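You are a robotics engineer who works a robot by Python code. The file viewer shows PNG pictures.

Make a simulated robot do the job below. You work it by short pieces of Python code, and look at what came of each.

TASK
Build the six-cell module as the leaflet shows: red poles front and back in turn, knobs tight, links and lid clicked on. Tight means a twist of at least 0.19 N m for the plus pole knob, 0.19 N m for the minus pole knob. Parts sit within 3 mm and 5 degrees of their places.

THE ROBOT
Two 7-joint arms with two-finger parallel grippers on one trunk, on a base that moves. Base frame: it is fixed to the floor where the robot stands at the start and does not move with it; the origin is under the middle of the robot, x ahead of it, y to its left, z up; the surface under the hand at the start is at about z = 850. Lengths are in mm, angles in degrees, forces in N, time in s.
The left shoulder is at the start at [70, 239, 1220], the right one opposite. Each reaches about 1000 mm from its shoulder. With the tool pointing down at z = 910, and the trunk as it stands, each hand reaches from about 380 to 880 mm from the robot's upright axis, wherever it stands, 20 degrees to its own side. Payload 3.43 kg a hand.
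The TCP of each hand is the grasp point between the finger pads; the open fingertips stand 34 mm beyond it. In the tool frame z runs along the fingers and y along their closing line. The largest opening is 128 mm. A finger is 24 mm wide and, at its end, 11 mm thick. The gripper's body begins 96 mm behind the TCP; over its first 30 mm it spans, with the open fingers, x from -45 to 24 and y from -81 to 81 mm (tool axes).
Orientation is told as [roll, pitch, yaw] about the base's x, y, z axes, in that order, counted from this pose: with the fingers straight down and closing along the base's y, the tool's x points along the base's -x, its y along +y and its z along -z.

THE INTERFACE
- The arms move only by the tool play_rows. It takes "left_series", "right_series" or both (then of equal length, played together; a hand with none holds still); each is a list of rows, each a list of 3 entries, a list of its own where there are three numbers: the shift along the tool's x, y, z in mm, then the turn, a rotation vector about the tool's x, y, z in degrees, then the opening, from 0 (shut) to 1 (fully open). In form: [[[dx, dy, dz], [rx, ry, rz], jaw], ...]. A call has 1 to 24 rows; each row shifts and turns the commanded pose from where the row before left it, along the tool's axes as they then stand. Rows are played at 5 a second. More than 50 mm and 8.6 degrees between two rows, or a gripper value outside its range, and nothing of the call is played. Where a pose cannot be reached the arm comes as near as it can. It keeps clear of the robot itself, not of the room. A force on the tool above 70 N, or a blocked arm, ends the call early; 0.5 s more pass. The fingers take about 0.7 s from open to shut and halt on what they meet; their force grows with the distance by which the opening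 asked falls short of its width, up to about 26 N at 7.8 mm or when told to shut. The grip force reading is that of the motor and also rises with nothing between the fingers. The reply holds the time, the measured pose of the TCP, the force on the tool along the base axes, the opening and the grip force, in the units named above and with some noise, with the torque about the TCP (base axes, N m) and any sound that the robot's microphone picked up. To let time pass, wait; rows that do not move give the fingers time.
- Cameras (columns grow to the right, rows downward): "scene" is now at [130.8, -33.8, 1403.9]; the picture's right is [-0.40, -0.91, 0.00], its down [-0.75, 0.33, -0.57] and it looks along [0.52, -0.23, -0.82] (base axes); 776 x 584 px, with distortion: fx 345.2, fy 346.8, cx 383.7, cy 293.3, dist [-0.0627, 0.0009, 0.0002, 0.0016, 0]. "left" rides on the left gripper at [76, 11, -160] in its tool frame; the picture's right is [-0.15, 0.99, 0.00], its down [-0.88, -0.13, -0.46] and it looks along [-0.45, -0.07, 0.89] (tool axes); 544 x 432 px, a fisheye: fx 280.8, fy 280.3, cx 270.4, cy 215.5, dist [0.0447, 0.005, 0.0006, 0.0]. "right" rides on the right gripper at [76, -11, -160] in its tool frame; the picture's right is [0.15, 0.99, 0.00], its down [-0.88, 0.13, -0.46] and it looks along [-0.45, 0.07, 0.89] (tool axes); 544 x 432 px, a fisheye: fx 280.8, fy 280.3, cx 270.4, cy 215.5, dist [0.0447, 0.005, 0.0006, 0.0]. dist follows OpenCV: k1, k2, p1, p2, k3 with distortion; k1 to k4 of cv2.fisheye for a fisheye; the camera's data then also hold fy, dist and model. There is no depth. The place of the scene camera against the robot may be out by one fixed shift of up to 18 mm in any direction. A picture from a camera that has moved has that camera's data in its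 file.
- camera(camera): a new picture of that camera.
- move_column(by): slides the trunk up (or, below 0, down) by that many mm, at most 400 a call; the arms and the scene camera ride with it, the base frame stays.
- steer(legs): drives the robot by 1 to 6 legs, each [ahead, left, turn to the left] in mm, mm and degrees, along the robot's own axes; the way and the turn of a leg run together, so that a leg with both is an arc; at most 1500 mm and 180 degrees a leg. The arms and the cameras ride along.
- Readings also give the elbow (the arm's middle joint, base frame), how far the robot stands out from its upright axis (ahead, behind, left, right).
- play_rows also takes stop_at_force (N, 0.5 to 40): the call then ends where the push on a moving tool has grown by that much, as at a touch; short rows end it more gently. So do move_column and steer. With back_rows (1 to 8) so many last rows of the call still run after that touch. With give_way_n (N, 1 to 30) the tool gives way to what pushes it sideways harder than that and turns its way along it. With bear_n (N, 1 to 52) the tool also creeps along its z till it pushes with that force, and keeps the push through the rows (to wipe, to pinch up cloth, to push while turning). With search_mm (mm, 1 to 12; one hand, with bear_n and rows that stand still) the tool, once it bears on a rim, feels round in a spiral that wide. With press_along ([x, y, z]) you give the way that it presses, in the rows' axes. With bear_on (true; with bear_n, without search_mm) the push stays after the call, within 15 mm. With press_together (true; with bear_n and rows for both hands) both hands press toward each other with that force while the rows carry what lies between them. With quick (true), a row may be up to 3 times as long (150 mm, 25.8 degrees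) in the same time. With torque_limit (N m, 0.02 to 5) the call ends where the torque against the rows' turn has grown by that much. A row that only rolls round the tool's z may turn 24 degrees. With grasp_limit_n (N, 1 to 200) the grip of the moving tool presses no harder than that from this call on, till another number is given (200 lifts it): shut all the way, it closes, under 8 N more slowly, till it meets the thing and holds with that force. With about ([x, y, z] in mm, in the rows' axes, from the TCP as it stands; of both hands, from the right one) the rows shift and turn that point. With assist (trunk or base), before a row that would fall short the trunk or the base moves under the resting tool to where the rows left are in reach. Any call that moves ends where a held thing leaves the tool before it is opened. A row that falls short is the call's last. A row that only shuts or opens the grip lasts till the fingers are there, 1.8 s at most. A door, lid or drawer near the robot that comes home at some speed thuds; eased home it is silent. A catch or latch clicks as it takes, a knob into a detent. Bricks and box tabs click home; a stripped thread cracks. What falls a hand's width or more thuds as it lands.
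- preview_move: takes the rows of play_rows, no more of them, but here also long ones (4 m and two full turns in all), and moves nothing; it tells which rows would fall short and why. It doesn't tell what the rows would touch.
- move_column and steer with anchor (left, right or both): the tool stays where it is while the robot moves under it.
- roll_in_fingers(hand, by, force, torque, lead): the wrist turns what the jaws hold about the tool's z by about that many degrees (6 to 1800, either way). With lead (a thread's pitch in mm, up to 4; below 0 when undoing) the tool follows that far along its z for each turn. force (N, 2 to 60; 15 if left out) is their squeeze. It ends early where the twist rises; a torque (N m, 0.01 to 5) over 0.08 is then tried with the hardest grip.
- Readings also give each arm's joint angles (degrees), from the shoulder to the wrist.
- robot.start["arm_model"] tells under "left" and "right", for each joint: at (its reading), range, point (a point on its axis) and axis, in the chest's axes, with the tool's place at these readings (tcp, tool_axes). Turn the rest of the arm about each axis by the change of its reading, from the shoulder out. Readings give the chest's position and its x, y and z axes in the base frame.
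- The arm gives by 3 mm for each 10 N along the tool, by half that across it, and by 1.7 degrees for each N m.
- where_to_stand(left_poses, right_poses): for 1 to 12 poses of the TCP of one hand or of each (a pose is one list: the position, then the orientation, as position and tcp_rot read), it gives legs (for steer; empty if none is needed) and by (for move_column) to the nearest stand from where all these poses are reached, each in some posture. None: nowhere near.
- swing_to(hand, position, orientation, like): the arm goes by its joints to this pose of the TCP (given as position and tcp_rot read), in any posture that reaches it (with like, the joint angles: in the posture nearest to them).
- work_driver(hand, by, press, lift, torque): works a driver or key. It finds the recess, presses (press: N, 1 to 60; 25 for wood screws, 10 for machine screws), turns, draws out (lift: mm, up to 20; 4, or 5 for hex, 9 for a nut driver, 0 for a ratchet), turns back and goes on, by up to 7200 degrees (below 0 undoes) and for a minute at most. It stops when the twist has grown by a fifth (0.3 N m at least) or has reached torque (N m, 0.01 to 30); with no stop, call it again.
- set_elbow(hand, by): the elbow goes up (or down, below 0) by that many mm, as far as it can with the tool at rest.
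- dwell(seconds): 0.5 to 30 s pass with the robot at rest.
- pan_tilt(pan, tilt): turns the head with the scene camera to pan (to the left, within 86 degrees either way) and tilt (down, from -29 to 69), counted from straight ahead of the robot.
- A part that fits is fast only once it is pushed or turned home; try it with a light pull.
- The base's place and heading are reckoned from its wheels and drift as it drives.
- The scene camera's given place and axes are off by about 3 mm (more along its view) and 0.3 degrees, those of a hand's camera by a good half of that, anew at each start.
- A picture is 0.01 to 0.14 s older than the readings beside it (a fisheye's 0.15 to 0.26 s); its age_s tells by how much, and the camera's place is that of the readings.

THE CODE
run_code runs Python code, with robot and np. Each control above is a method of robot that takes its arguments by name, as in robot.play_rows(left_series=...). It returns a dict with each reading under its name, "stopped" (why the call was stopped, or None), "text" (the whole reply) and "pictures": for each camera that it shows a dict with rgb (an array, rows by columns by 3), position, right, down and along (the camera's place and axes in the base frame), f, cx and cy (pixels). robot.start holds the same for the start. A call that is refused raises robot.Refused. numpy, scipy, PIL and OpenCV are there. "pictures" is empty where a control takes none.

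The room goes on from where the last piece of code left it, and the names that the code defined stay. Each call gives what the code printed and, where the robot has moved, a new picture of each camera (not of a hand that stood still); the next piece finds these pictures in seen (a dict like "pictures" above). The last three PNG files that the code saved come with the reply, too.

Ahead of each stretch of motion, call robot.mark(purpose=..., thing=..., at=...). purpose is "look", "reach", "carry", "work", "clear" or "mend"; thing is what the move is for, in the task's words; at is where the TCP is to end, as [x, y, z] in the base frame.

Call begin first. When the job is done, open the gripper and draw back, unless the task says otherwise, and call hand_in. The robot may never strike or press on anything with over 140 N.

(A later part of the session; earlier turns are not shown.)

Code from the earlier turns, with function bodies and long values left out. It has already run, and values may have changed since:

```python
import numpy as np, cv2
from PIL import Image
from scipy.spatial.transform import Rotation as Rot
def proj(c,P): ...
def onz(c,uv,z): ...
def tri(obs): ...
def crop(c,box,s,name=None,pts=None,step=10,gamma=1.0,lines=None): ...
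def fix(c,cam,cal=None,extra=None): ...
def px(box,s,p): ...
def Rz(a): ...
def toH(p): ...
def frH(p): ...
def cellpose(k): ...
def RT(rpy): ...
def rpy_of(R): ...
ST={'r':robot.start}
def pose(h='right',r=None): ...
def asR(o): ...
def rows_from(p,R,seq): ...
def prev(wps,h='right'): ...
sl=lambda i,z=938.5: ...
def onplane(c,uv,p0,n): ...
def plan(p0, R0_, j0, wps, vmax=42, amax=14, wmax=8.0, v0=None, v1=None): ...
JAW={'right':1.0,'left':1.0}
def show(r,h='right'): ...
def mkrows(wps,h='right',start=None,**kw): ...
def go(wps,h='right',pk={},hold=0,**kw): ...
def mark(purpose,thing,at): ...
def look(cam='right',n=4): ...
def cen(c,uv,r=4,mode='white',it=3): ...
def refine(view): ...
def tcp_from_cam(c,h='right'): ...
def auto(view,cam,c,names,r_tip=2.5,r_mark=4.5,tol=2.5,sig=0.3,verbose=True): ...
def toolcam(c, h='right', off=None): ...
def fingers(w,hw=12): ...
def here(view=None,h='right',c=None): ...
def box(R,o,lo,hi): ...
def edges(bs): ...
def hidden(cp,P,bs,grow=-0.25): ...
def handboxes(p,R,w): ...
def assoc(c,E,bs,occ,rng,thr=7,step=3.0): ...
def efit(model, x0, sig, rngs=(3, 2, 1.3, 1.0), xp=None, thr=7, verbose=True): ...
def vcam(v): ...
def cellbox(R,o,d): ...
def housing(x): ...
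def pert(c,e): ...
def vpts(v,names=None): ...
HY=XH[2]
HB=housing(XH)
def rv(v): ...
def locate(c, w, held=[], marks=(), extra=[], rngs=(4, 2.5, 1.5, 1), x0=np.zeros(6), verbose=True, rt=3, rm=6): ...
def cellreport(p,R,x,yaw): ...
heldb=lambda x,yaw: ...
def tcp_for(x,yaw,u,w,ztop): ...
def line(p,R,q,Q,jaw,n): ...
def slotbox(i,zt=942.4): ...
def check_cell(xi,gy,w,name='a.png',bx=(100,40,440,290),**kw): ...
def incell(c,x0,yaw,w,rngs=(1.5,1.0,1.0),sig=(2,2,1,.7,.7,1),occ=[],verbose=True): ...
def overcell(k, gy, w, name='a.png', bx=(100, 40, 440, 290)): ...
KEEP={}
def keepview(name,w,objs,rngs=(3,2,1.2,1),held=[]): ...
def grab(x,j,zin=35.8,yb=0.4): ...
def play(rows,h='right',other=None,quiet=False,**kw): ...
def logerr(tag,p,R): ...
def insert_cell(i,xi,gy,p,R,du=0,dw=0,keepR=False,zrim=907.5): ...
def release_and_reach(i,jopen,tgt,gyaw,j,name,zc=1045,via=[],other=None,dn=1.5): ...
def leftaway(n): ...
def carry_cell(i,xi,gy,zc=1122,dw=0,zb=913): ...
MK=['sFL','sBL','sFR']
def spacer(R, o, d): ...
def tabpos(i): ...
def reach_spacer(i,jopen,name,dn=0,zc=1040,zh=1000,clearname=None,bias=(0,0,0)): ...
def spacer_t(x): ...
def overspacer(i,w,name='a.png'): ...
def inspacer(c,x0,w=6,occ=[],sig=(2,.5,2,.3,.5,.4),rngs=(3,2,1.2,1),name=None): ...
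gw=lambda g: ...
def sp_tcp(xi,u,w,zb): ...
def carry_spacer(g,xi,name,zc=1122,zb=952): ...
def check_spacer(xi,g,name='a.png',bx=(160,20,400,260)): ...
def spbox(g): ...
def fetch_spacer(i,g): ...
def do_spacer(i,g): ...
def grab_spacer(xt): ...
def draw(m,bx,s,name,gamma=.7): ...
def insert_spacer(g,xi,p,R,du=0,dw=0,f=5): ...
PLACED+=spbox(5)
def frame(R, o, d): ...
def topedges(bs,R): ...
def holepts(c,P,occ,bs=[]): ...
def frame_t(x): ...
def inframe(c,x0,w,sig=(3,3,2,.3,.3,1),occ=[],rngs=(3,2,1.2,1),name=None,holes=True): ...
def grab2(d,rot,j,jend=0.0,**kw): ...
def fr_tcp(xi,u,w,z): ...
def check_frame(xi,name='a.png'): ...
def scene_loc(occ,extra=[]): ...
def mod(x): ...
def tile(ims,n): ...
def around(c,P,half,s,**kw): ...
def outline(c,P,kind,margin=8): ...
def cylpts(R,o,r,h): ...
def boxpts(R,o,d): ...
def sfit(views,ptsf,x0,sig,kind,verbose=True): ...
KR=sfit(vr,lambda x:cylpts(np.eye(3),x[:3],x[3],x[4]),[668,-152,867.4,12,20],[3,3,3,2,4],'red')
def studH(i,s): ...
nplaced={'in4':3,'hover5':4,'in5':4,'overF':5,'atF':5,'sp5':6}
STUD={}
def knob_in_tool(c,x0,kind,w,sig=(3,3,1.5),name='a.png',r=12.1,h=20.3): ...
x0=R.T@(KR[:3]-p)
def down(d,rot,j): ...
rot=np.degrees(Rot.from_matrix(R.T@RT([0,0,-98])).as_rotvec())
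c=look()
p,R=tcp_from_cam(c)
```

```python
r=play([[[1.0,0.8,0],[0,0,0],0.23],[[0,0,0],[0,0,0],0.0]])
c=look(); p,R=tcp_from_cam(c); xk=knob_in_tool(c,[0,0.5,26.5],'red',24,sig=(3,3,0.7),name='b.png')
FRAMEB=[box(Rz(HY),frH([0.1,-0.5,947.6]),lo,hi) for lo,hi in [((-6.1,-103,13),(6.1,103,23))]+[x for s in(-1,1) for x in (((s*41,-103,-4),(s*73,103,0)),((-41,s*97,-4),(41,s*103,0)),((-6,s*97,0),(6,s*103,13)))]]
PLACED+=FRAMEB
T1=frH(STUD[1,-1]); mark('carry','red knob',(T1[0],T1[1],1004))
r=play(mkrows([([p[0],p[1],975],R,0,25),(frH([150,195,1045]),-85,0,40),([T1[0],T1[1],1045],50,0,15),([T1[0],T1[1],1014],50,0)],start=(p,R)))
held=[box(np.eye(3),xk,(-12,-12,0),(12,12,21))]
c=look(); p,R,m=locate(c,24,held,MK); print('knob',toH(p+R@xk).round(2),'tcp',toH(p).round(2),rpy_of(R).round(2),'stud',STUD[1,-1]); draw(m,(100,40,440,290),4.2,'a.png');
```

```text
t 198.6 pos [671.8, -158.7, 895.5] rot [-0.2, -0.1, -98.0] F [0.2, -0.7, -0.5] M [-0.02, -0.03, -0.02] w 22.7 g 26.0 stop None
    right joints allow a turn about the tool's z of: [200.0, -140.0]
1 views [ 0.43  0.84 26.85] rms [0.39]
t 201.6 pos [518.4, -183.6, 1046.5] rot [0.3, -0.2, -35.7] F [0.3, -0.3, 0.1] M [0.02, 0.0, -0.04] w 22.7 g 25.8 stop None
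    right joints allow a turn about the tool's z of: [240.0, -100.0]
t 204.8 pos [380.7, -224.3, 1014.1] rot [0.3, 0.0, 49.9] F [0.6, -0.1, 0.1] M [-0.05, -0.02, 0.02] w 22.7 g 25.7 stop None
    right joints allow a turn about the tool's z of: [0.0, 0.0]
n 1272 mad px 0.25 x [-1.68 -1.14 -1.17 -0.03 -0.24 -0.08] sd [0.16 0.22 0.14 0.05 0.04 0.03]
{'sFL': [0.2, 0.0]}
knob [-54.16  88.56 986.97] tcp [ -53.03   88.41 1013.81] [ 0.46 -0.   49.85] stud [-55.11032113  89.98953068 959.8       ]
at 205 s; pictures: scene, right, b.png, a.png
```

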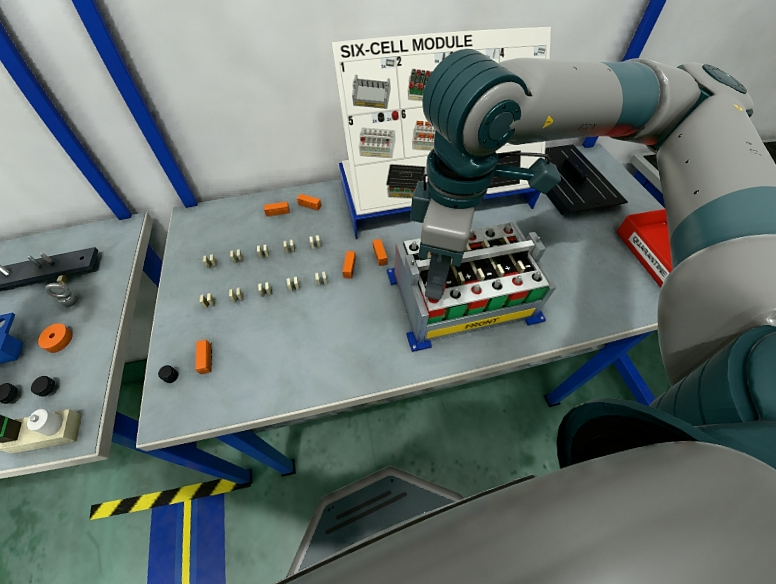

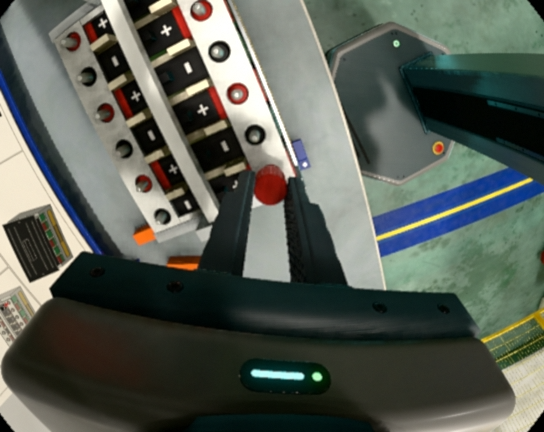

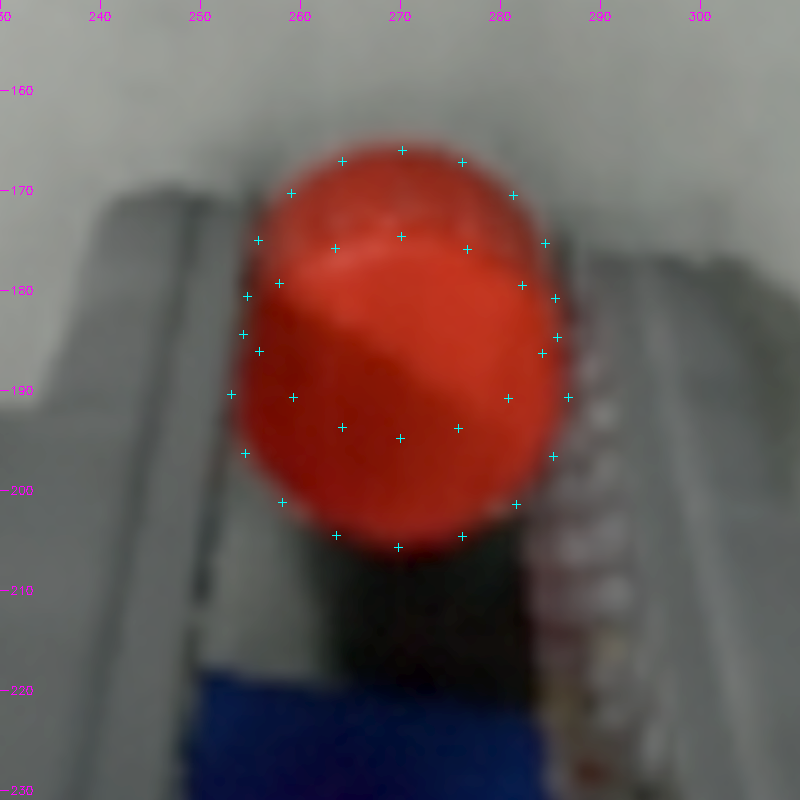

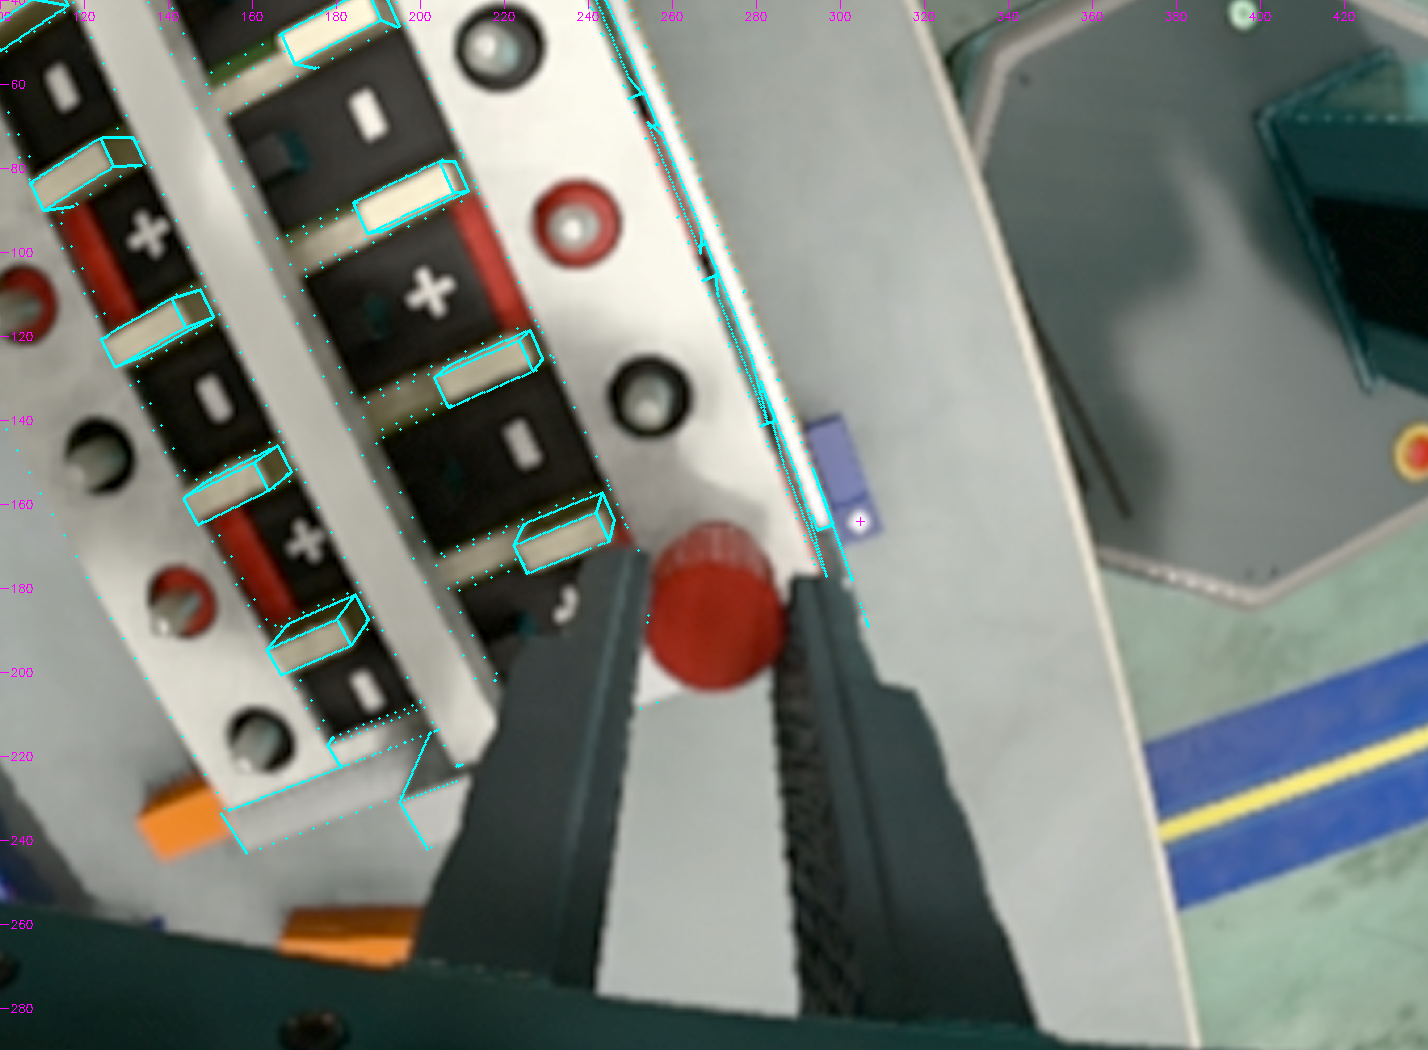

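```python
print(ST['r']['text'])
print(robot.preview_move(right_series=[[[0,0,8],[0,0,0],0]]+[[[0,0,0],[0,0,20],0]]*17)['text'])
```

```text
time: 204.8
left_position: [560.7, 467.0, 1176.4]
left_tcp_rot: [0.0, 0.1, 0.0]
left_wrist_force: [0.1, 0.5, -0.1]
left_moment: [0.01, -0.01, -0.02]
left_width: 127.8
left_grip_force: 0.0
left_joint angles: [112.8, 63.6, -90.3, 93.9, 101.9, -109.2, 32.4]
left_elbow: [272.7, 605.6, 1298.7]
right_position: [380.7, -224.3, 1014.1]
right_tcp_rot: [0.3, 0.0, 49.9]
right_wrist_force: [0.6, -0.1, 0.1]
right_moment: [-0.05, -0.02, 0.02]
right_width: 22.7
right_grip_force: 25.7
right_joint angles: [84.5, 52.2, -74.5, 144.1, -82.9, 99.0, -137.8]
right_elbow: [359.7, -557.9, 1193.4]
right joints allow a turn about the tool's z of: [0.0, 0.0]
trunk travel left (down, up): [-698.0, 242.0]
robot x, y, heading: [-3.1, 2.1, -0.0]
stands out: [616.0, 299.0, 681.0, 634.0]
chest position: [5.1, 1.3, 1212.5]
chest axes: [[1.0, 0.0, -0.0035], [0.0, 1.0, -0.0007], [0.0035, 0.0007, 1.0]]
head pan, tilt: [-23.8, 55.3]
right hand would fall short: row 2, 6, 7, 17, 18 (row 2: joint 4 at its end (1 is at the shoulder); short by 3.0 mm and 10.0 degrees; the last pose is in reach with the trunk moved by -50.0 mm; with assist the robot looks for a place from which the rows are in reach)
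at 205 s; pictures: scene
```

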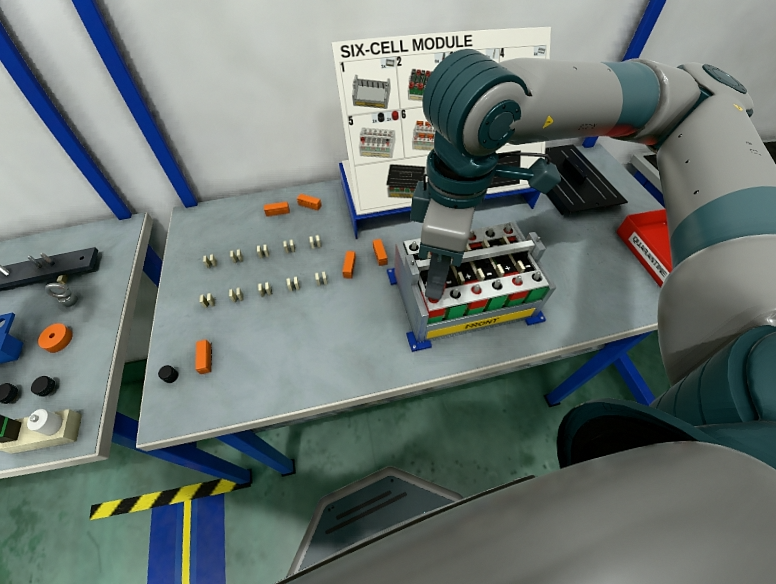

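```python
mark('carry','red knob',(T1[0],T1[1],1014))
r=robot.move_column(by=190,anchor='right'); ST['r']=r; show(r); print(r['right_joint angles'],r['chest position'])
c=look(); p,R,m=locate(c,24,held,MK); print('knob',toH(p+R@xk).round(2),'tcp',toH(p).round(2),rpy_of(R).round(2),'stud',STUD[1,-1])
print(robot.preview_move(right_series=[[[0,0,8],[0,0,0],0]]+[[[0,0,0],[0,0,20],0]]*16)['text'])
```

```text
t 205.2 pos [380.7, -224.4, 1014.1] rot [0.3, 0.0, 49.9] F [0.4, -0.1, -0.1] M [0.0, 0.0, 0.01] w 22.7 g 25.9 stop None
    right hand out of reach, approached as far as the arm can: row 1
[84.5, 52.2, -74.5, 144.1, -82.9, 99.0, -137.8] [5.1, 1.2, 1212.5]
n 1274 mad px 0.25 x [-1.41 -1.2  -1.05 -0.03 -0.25 -0.09] sd [0.16 0.22 0.14 0.05 0.04 0.03]
{'sFL': [0.1, 0.0]}
knob [-54.43  88.56 986.93] tcp [ -53.3    88.41 1013.77] [ 0.47  0.   49.84] stud [-55.11032113  89.98953068 959.8       ]
every row is in reach
at 205 s; pictures: scene
```

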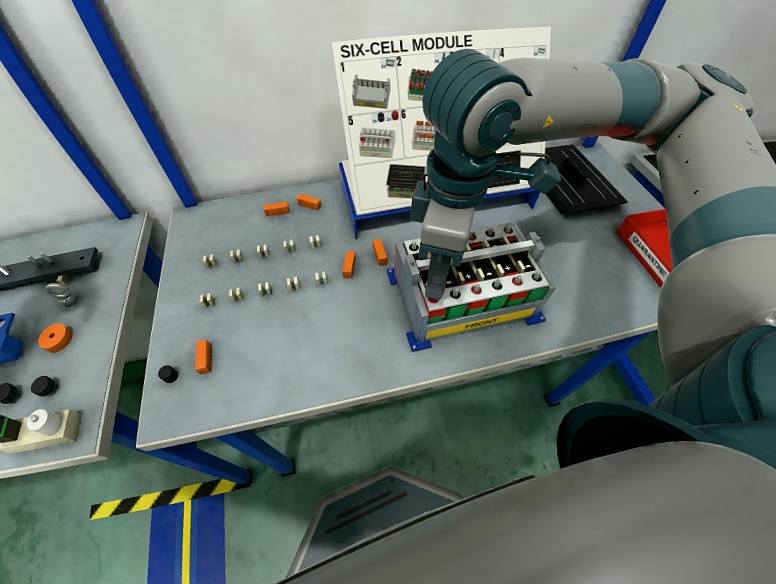

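```python
r=robot.move_column(by=-100,anchor='right'); ST['r']=r; show(r); print(r['right_joint angles'],r['chest position'],r['right_elbow'],r['left_position'])
c=look(); p,R,m=locate(c,24,held,MK); print('knob',toH(p+R@xk).round(2),'tcp',toH(p).round(2),rpy_of(R).round(2),'stud',STUD[1,-1])
print(robot.preview_move(right_series=[[[0,0,8],[0,0,0],0]]+[[[0,0,0.5],[0,0,20],0]]*15)['text'])
```

```text
t 207.3 pos [380.6, -224.5, 1014.6] rot [0.3, 0.0, 49.8] F [-0.3, 0.6, -0.8] M [-0.02, 0.0, 0.01] w 22.7 g 25.7 stop None
[96.3, 50.5, -67.9, 139.5, -66.5, 103.7, -137.1] [3.7, 0.8, 1114.4] [362.2, -549.5, 1158.1] [561.2, 467.4, 1077.1]
n 1269 mad px 0.25 x [-0.21 -1.62  0.04 -0.01 -0.25 -0.08] sd [0.17 0.23 0.14 0.05 0.04 0.03]
{'sFL': [0.0, 0.1]}
knob [-54.39  88.59 987.64] tcp [ -53.25   88.45 1014.48] [ 0.46  0.03 49.82] stud [-55.11032113  89.98953068 959.8       ]
every row is in reach
at 207 s; pictures: scene, left
```

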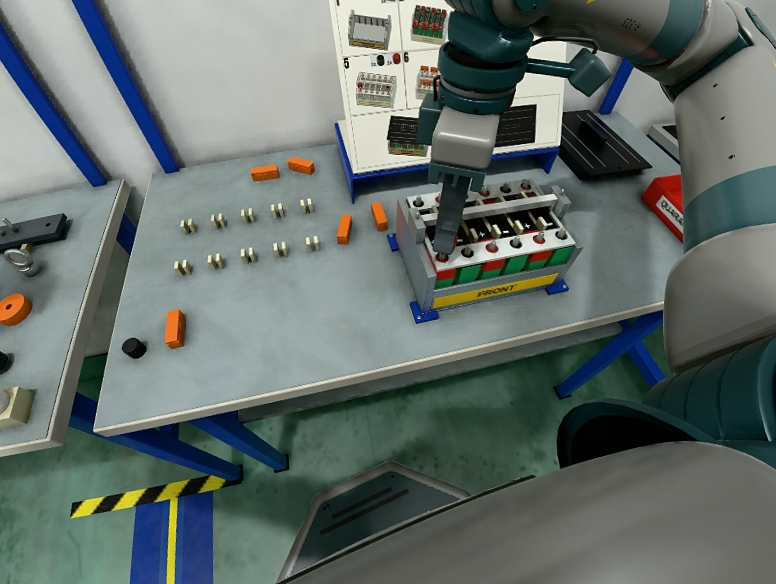

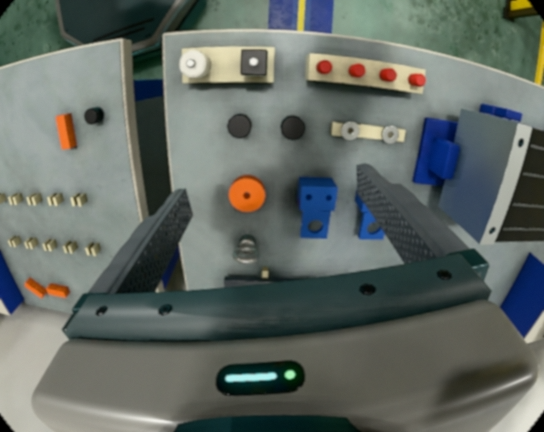

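```python
def knob_tcp(xk,stud,ztop,yaw):
    Q=RT([0,0,yaw]); return frH([stud[0],stud[1],ztop])-Q@xk,Q
q,Q=knob_tcp(xk,STUD[1,-1],984,50)
r=play(rows_from(p,R,line(p,R,q,Q,0,2)))
c=look(); p,R,m=locate(c,24,held,MK); k=toH(p+R@xk); print('knob',k.round(2),rpy_of(R).round(2))
if np.hypot(*(k-STUD[1,-1])[:2])<1.6:
    q,_=knob_tcp(xk,STUD[1,-1],982,50); q2=q-[0,0,18]
    r=play(rows_from(p,R,line(p,R,q,R,0,1)+line(q,R,q2,R,0,12)),stop_at_force=4)
    c=look(); p,R,m=locate(c,24,held,MK); k=toH(p+R@xk); print('knob',k.round(2),rpy_of(R).round(2))
Sx=look('scene'); A=around(fix(Sx,'scene'),frH([-55,90,965]),30,10); B=crop(c,(225,140,320,235),6.3,gamma=.7); Image.fromarray(tile([A,B],2)).save('a.png')
```

```text
t 208.4 pos [381.1, -222.8, 1011.3] rot [-0.3, -0.2, 49.8] F [-0.1, 0.7, 0.3] M [-0.03, 0.06, -0.02] w 22.7 g 26.0 stop None
    right joints allow a turn about the tool's z of: [320.0, -40.0]
n 1220 mad px 0.26 x [-2.18 -1.85 -0.2   0.03 -0.26 -0.08] sd [0.18 0.23 0.14 0.05 0.04 0.03]
{'sFL': [0.2, -0.1]}
knob [-54.53  89.98 982.81] [-0.03 -0.01 49.83]
t 210.8 pos [380.8, -223.5, 1001.5] rot [-0.3, -0.2, 49.8] F [1.9, -0.1, -0.1] M [0.01, -0.08, -0.02] w 22.7 g 25.8 stop stopped in row 10 (right hand): the force on the tool changed by as much as was asked; the commanded pose now lies on the row's line, as far along as the tool got
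    right joints allow a turn about the tool's z of: [320.0, -40.0] | stopped in row 10 (right hand): the force on the tool changed by as much as was asked; the commanded pose now lies on the row's line, as far along as the tool got
n 1230 mad px 0.25 x [-1.14 -1.89 -0.58  0.03 -0.23 -0.08] sd [0.17 0.21 0.13 0.05 0.04 0.03]
{'sFL': [0.6, 0.1]}
knob [-54.69  90.32 972.26] [-0.13 -0.13 49.83]
at 211 s; pictures: scene, right, a.png
```

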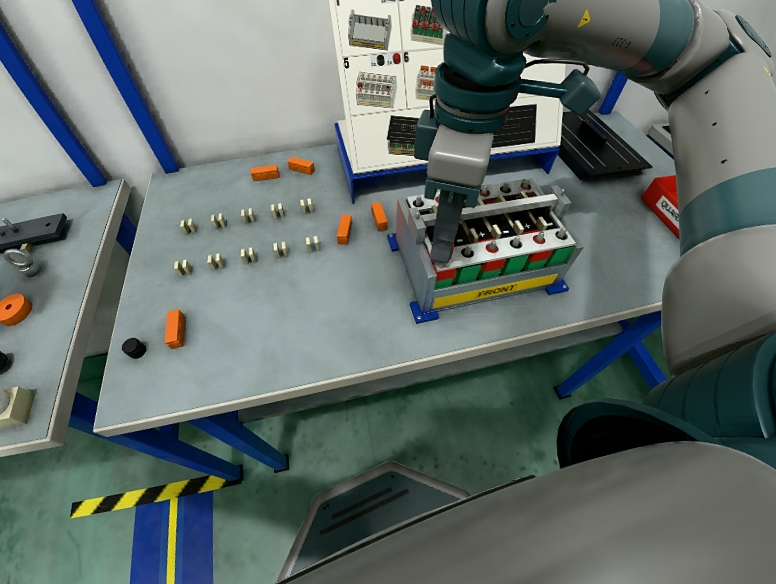

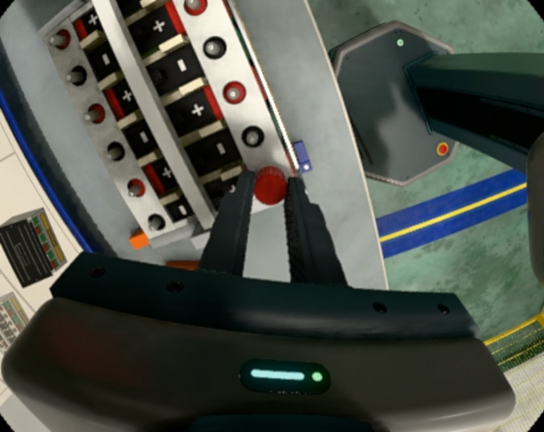

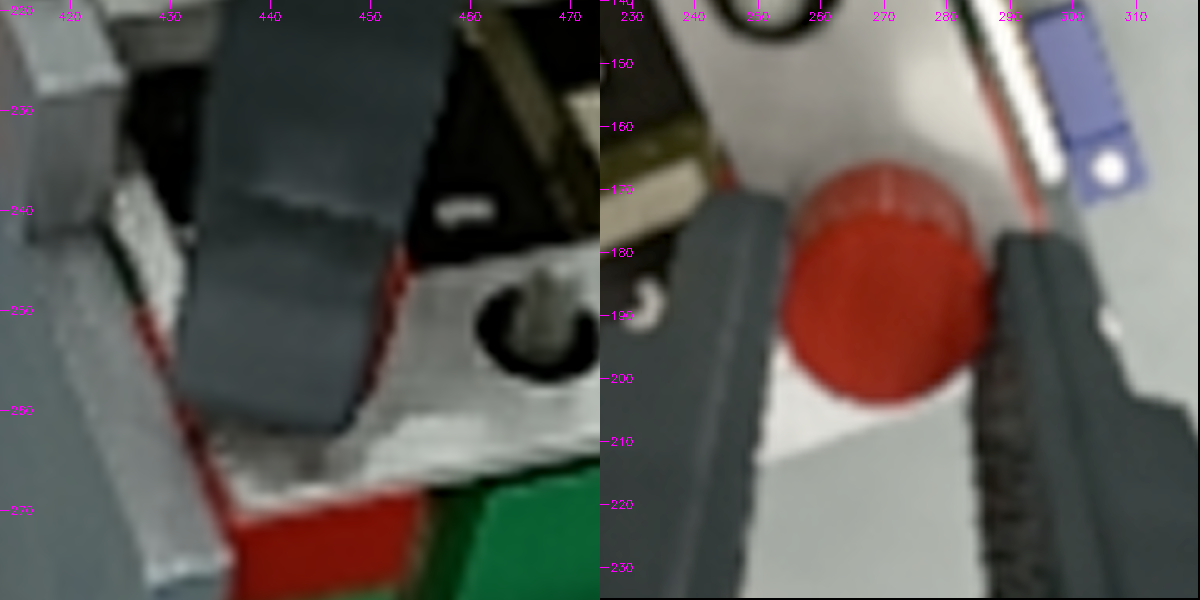

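```python
mark('work','red knob',(T1[0],T1[1],996))
r=play([[[0,0,0],[0,0,0],0.0]]+[[[0,0,0],[0,0,a],0.0] for a in [10,18]+[22]*11+[18,10]],bear_n=4,torque_limit=0.12,grasp_limit_n=15)
print(r['right_joint angles'])
c=look(); p,R,m=locate(c,24,held,MK); k=toH(p+R@xk); print('knob',k.round(2),rpy_of(R).round(2))
x2=knob_in_tool(c,xk,'red',24,sig=(3,3,0.7),name='b.png')
```

```text
t 215.5 pos [380.2, -222.6, 998.3] rot [-0.3, 0.3, 112.2] F [-2.3, -1.5, 4.4] M [-0.09, 0.13, 0.0] w 22.8 g 16.4 stop None
    right joints allow a turn about the tool's z of: [20.0, -330.0]
[111.9, 52.2, -90.2, 141.1, -68.8, 90.5, 156.7]
n 1049 mad px 0.18 x [-0.08 -2.69  0.06  0.23  0.05  0.45] sd [0.2  0.21 0.14 0.06 0.05 0.03]
knob [-55.07  89.63 970.66] [ -0.53   0.17 112.58]
1 views [ 2.15  0.54 22.81] rms [0.57]
at 215 s; pictures: scene, right, b.png
```

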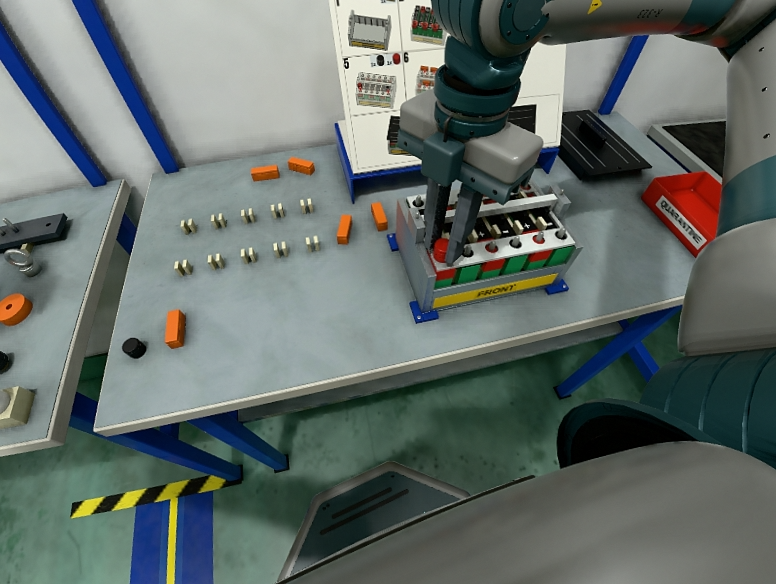

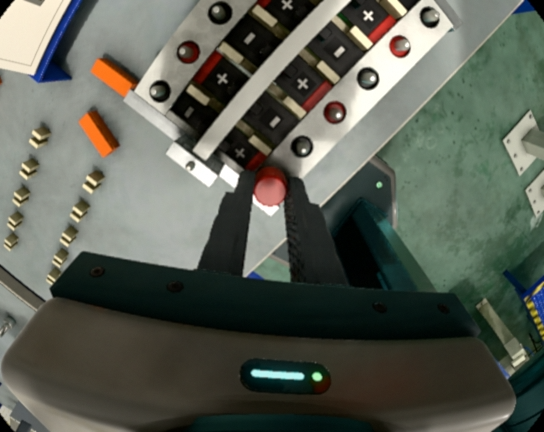

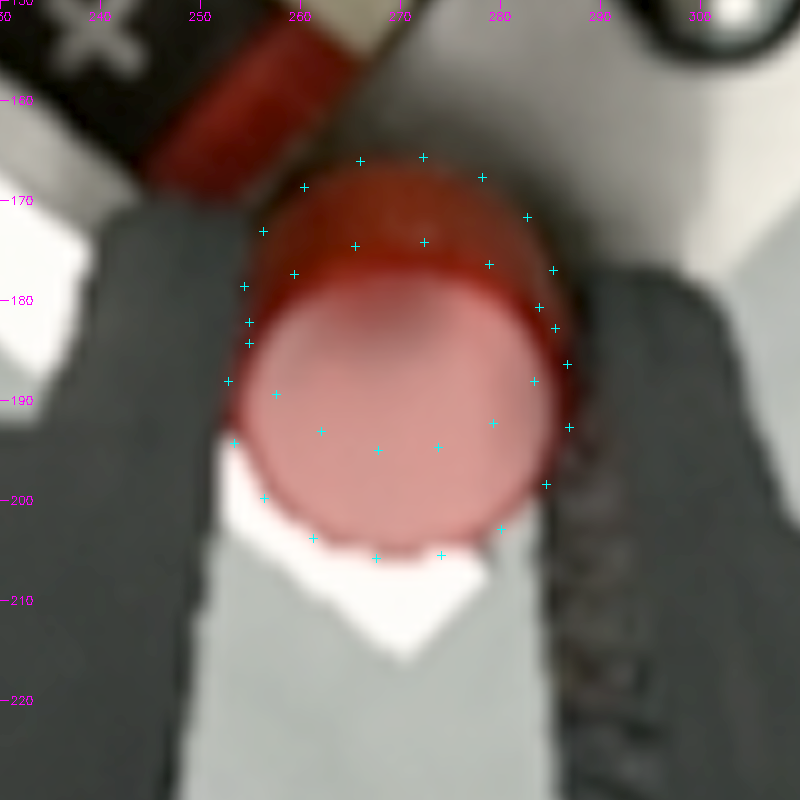

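```python
r=play([[[0,0,0],[0,0,0],0.25],[[0,0,-1.3],[0,0,-8],0.25]]+[[[0,0,0],[0,0,-a],0.25] for a in [20]+[24]*8+[12]],grasp_limit_n=200)
c=look(); p,R,m=locate(c,32,[],MK); print(toH(p).round(2),rpy_of(R).round(2)); print(toH(p+R@[0.2,0.6,0]).round(2))
r=robot.roll_in_fingers(hand='right',by=1080,force=15,torque=0.27,lead=1.5); ST['r']=r; show(r); print(r['right_joint angles'])
JAW['right']=r['right_width']/128
c=look(); p,R,m=locate(c,32,[],MK); print(toH(p).round(2),rpy_of(R).round(2))
Sx=look('scene'); A=around(fix(Sx,'scene'),frH([-55,90,960]),30,10); B=crop(c,(225,140,320,235),6.3,gamma=.7); Image.fromarray(tile([A,B],2)).save('a.png')
```

```text
t 218.5 pos [379.2, -221.8, 998.9] rot [-0.1, -0.5, -15.7] F [-0.1, 0.2, -0.8] M [0.0, 0.04, -0.01] w 32.0 g 0.1 stop None
    right joints allow a turn about the tool's z of: [250.0, -100.0]
n 924 mad px 0.29 x [-0.97 -0.58 -0.   -0.18  0.03 -0.48] sd [0.3  0.26 0.21 0.06 0.07 0.03]
{'sFL': [-0.3, 0.3]}
[-56.16  90.49 998.43] [  0.08  -0.14 -16.24]
[-56.3   91.1  998.43]
t 272.1 pos [379.3, -223.7, 997.4] rot [0.5, -0.2, -104.4] F [0.2, -0.9, 0.2] M [0.09, 0.03, 0.02] w 37.0 g 0.1 stop it turns too hard, or the strokes slip, at about 0.22 N m
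    fingers rolled: 797.0 | strokes: 7 | stopped: it turns too hard, or the strokes slip, at about 0.22 N m
[82.5, 45.8, -53.7, 141.2, -68.8, 113.6, 22.4]
n 498 mad px 0.25 x [ 0.67 -1.67 -0.05  0.13 -0.05  0.02] sd [0.31 0.29 0.21 0.07 0.07 0.05]
{'sFL': [-0.2, -0.4], 'sBL': [0.3, 0.4]}
[-56.36  92.05 995.41] [   0.41   -0.41 -104.4 ]
at 272 s; pictures: scene, right, a.png
```

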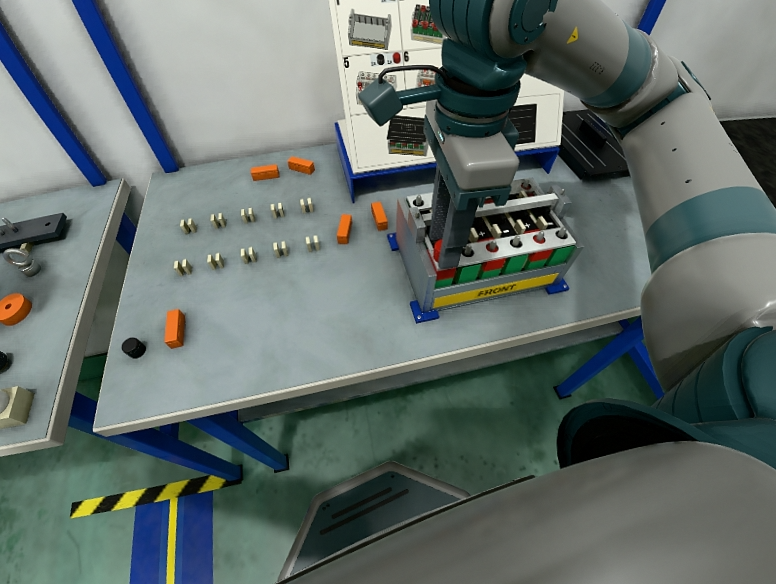

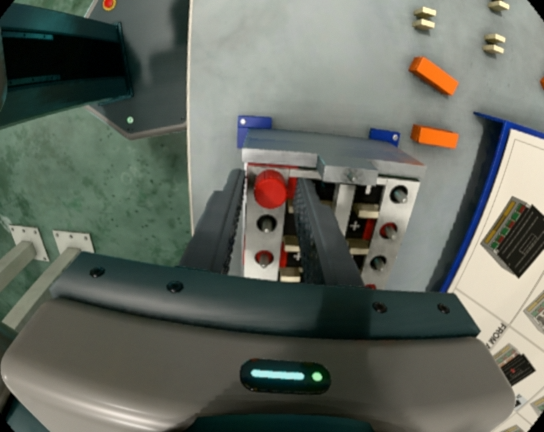

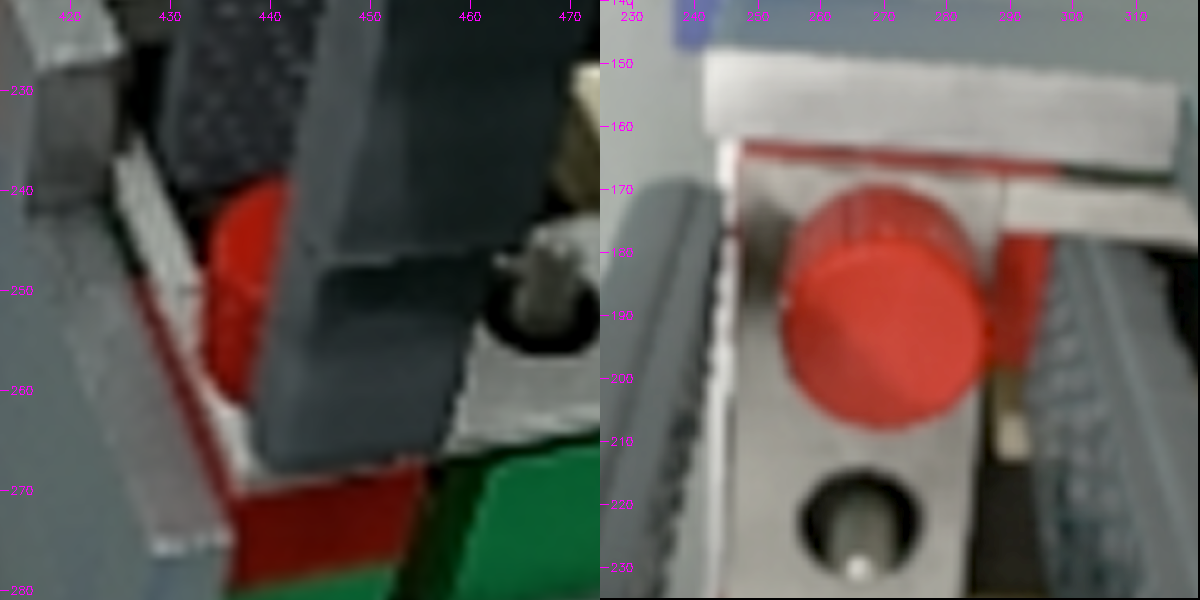

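```python
print(r['text'])
cc=m['c']; Sc=scene_loc(handboxes(p,R,37))
# top rim of the knob in the hand camera
rim=np.array([[254.3,190.5],[287.2,194],[270,208],[271,176.8]])
for z in (966,967,968,969,970):
    P=toH(onz(cc,rim,z)); print(z,((P[0]+P[1])/2).round(2),((P[2]+P[3])/2).round(2),np.linalg.norm(P[0]-P[1]).round(1),np.linalg.norm(P[2]-P[3]).round(1))
crop(cc,(235,150,305,235),12,'a.png',gamma=1.0,pts=np.r_[cylpts(np.eye(3),frH([-55.1,90,967.6]),12,20)[::3]]);
```

```text
time: 272.1
left_position: [560.9, 467.1, 1077.5]
left_tcp_rot: [0.0, 0.1, 0.0]
left_wrist_force: [0.3, 0.6, -0.3]
left_mean force: [-0.11, 0.11, -0.09]
left_moment: [-0.01, 0.0, -0.01]
left_width: 127.8
left_grip_force: 0.0
left_joint angles: [112.5, 63.5, -90.0, 93.8, 101.7, -109.2, 32.3]
left_elbow: [274.3, 611.3, 1195.8]
right_position: [379.3, -223.7, 997.4]
right_tcp_rot: [0.5, -0.2, -104.4]
right_wrist_force: [0.2, -0.9, 0.2]
right_mean force: [0.08, 0.15, -0.25]
right_moment: [0.09, 0.03, 0.02]
right_width: 37.0
right_grip_force: 0.1
right_joint angles: [82.5, 45.8, -53.7, 141.2, -68.8, 113.6, 22.4]
right_elbow: [387.2, -529.3, 1090.2]
trunk travel left (down, up): [-594.0, 346.0]
robot x, y, heading: [-3.1, 2.1, -0.0]
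stands out: [617.0, 299.0, 681.0, 611.0]
chest position: [3.2, 0.2, 1113.6]
chest axes: [[1.0, 0.0, -0.0035], [0.0, 1.0, -0.0007], [0.0035, 0.0007, 1.0]]
head pan, tilt: [-23.8, 55.3]
fingers rolled: 797.0
strokes: 7
stopped: it turns too hard, or the strokes slip, at about 0.22 N m
n 514 mad px 0.21 x [-0.36  0.16  0.02 -0.01 -0.03  0.02] sd [0.45 0.49 0.43 0.06 0.05 0.04]
966 [-54.5   89.83 966.  ] [-54.7   89.38 966.  ] 24.2 24.9
967 [-54.54  90.25 967.  ] [-54.74  89.8  967.  ] 24.1 24.7
968 [-54.59  90.67 968.  ] [-54.79  90.23 968.  ] 24.0 24.6
969 [-54.63  91.1  969.  ] [-54.83  90.65 969.  ] 23.8 24.5
970 [-54.67  91.52 970.  ] [-54.87  91.08 970.  ] 23.7 24.3
at 272 s; pictures: a.png
```

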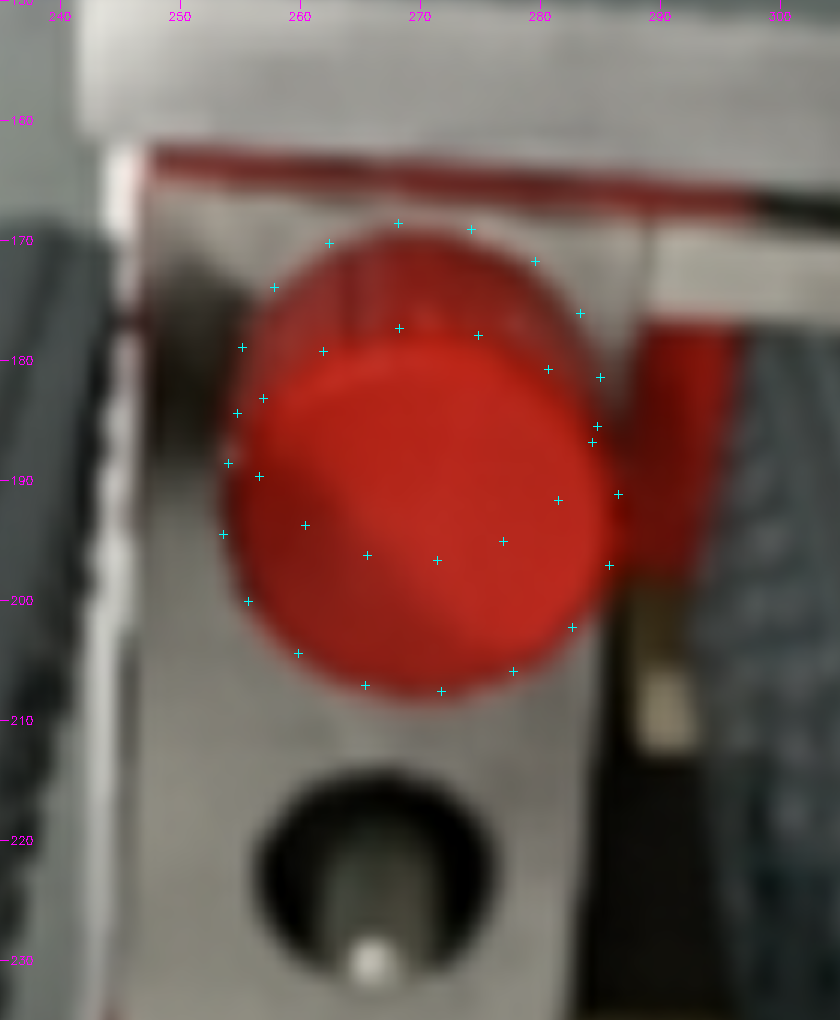

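```python
kt=R.T@(frH([-54.8,90.1,967.6])-p); print(kt)
c_before=c
r=play([[[kt[0]-0.3,kt[1]-0.6,1.2],[0,0,0],0.23],[[0,0,0],[0,0,0],0.0]])
c1=look()
r=play([[[0,0,0],[0,0,1.5],0.0]]*10+[[[0,0,0],[0,0,0],0.0]]*2,torque_limit=0.27)
c2=look()
Image.fromarray(tile([crop(k,(245,155,295,215),10,gamma=.8) for k in (c_before,c1,c2)],3)).save('a.png')
```

```text
[-1.63196274  1.49652975 27.83130233]
t 272.8 pos [379.2, -224.1, 997.1] rot [0.5, -0.1, -104.4] F [-0.1, 5.1, 0.3] M [0.1, -0.04, -0.06] w 23.1 g 25.8 stop None
    right joints allow a turn about the tool's z of: [160.0, -190.0]
t 276.9 pos [378.8, -224.4, 995.7] rot [0.5, -0.5, -119.0] F [-5.0, 1.3, 2.1] M [0.1, 0.27, 0.16] w 22.4 g 25.9 stop None
    right joints allow a turn about the tool's z of: [140.0, -210.0]
at 277 s; pictures: scene, right, a.png
```

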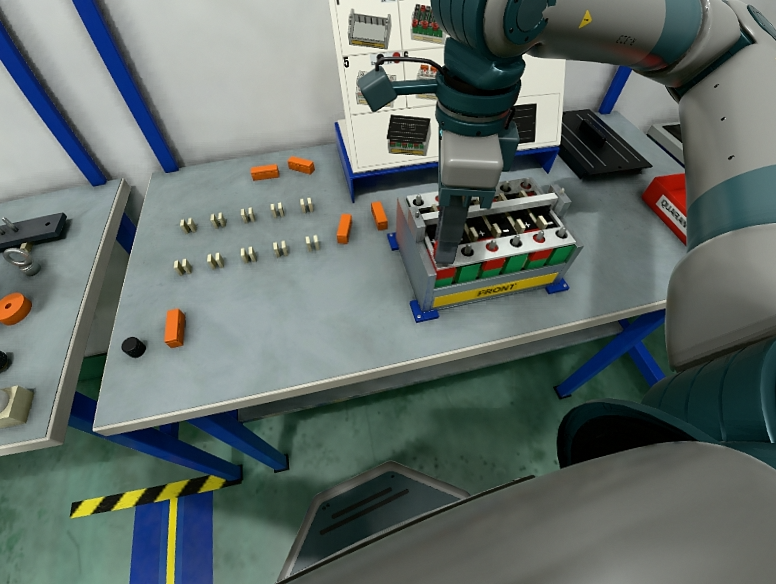

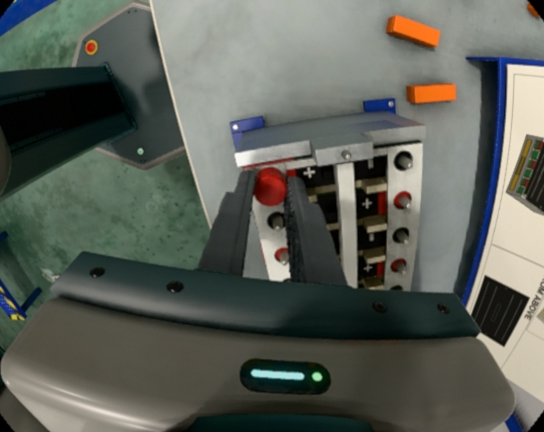

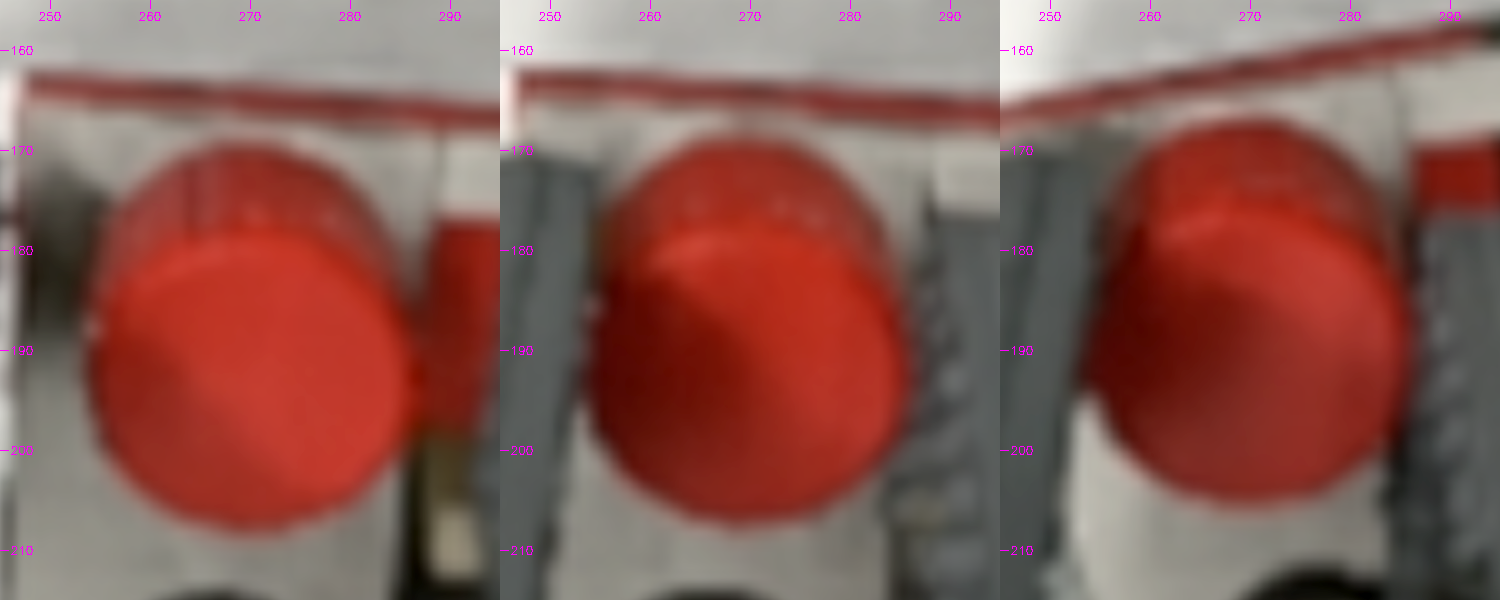

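```python
mark('work','red knob',(T1[0],T1[1],988))
r=play([[[0,0,0],[0,0,0],0.235]]+[[[0,0,0],[0,0,-a],0.235] for a in (12,20,16,8)])
c=look(); p,R,m=locate(c,30,[],MK); kt=R.T@(frH([-54.8,90.1,967.6])-p); print(toH(p).round(2),rpy_of(R).round(2),kt.round(2))
rot=np.degrees(Rot.from_matrix(R.T@RT([0,0,rpy_of(R)[2]])).as_rotvec()); print(rot)
dz=p[2]-34.8-951.5
r=play([[[(kt[0]-0.3)*.8,(kt[1]-0.6)*.8,dz*.6],(rot*.7).tolist(),0.235],[[0,0,dz*.4],[0,0,0],0.235],[[0,0,0],[0,0,0],0.0],[[0,0,0],[0,0,0],0.0],[[0,0,0],[0,0,0],0.0]])
print(r['right_mean force'])
```

```text
t 279.1 pos [380.1, -224.8, 995.0] rot [0.2, -0.7, -63.6] F [-0.4, -0.8, -0.3] M [0.02, -0.02, -0.01] w 29.8 g 0.1 stop None
    right joints allow a turn about the tool's z of: [200.0, -150.0]
n 432 mad px 0.26 x [ 0.26  0.51  0.3  -0.16  0.19 -0.22] sd [0.31 0.34 0.29 0.08 0.07 0.05]
{'sFL': [0.2, -0.3], 'sBL': [0.8, 0.4]}
[-55.36  89.58 994.34] [  0.01  -0.57 -63.84] [ 0.35  0.75 26.73]
[0.01230673 0.57062886 0.00006128]
t 281.0 pos [381.0, -225.3, 989.6] rot [0.2, -0.1, -63.4] F [1.5, -0.1, 0.4] M [0.01, 0.16, -0.02] w 23.3 g 26.0 stop None
    right joints allow a turn about the tool's z of: [200.0, -150.0]
[0.64, 0.19, 1.3]
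at 281 s; pictures: scene, right
```

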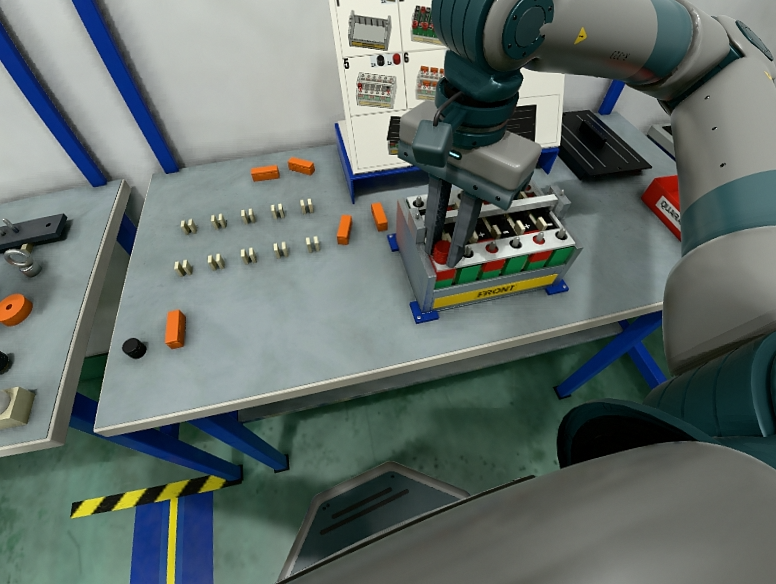

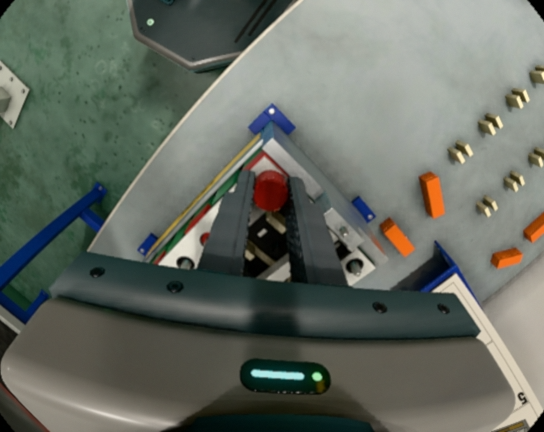

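```python
r=play([[[0,0,0],[0,0,2.5],0.0]]*12,torque_limit=0.27)
print(r['text'].split('right_position')[1])
```

```text
t 284.2 pos [380.6, -225.2, 989.5] rot [0.1, -0.2, -80.6] F [0.8, 0.0, -0.6] M [0.04, -0.17, -0.21] w 22.7 g 26.0 stop stopped in row 8 (right hand): the torque grew by the amount asked; the commanded pose is now the measured one
    right joints allow a turn about the tool's z of: [180.0, -170.0] | stopped in row 8 (right hand): the torque grew by the amount asked; the commanded pose is now the measured one
: [380.6, -225.2, 989.5]
right_tcp_rot: [0.1, -0.2, -80.6]
right_wrist_force: [0.8, 0.0, -0.6]
right_moment: [0.04, -0.17, -0.21]
right_width: 22.7
right_grip_force: 26.0
right_joint angles: [94.8, 51.2, -71.5, 141.6, -70.8, 101.4, -6.7]
right_elbow: [361.2, -554.4, 1148.6]
right joints allow a turn about the tool's z of: [180.0, -170.0]
trunk travel left (down, up): [-596.0, 344.0]
robot x, y, heading: [-3.1, 2.1, -0.0]
stands out: [617.0, 299.0, 681.0, 631.0]
chest position: [3.7, 0.8, 1113.8]
chest axes: [[1.0, 0.0, -0.0036], [0.0, 1.0, -0.0006], [0.0036, 0.0006, 1.0]]
head pan, tilt: [-23.8, 55.3]
stopped in row 8 (right hand): the torque grew by the amount asked; the commanded pose is now the measured one
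at 284 s; pictures: scene, right
```

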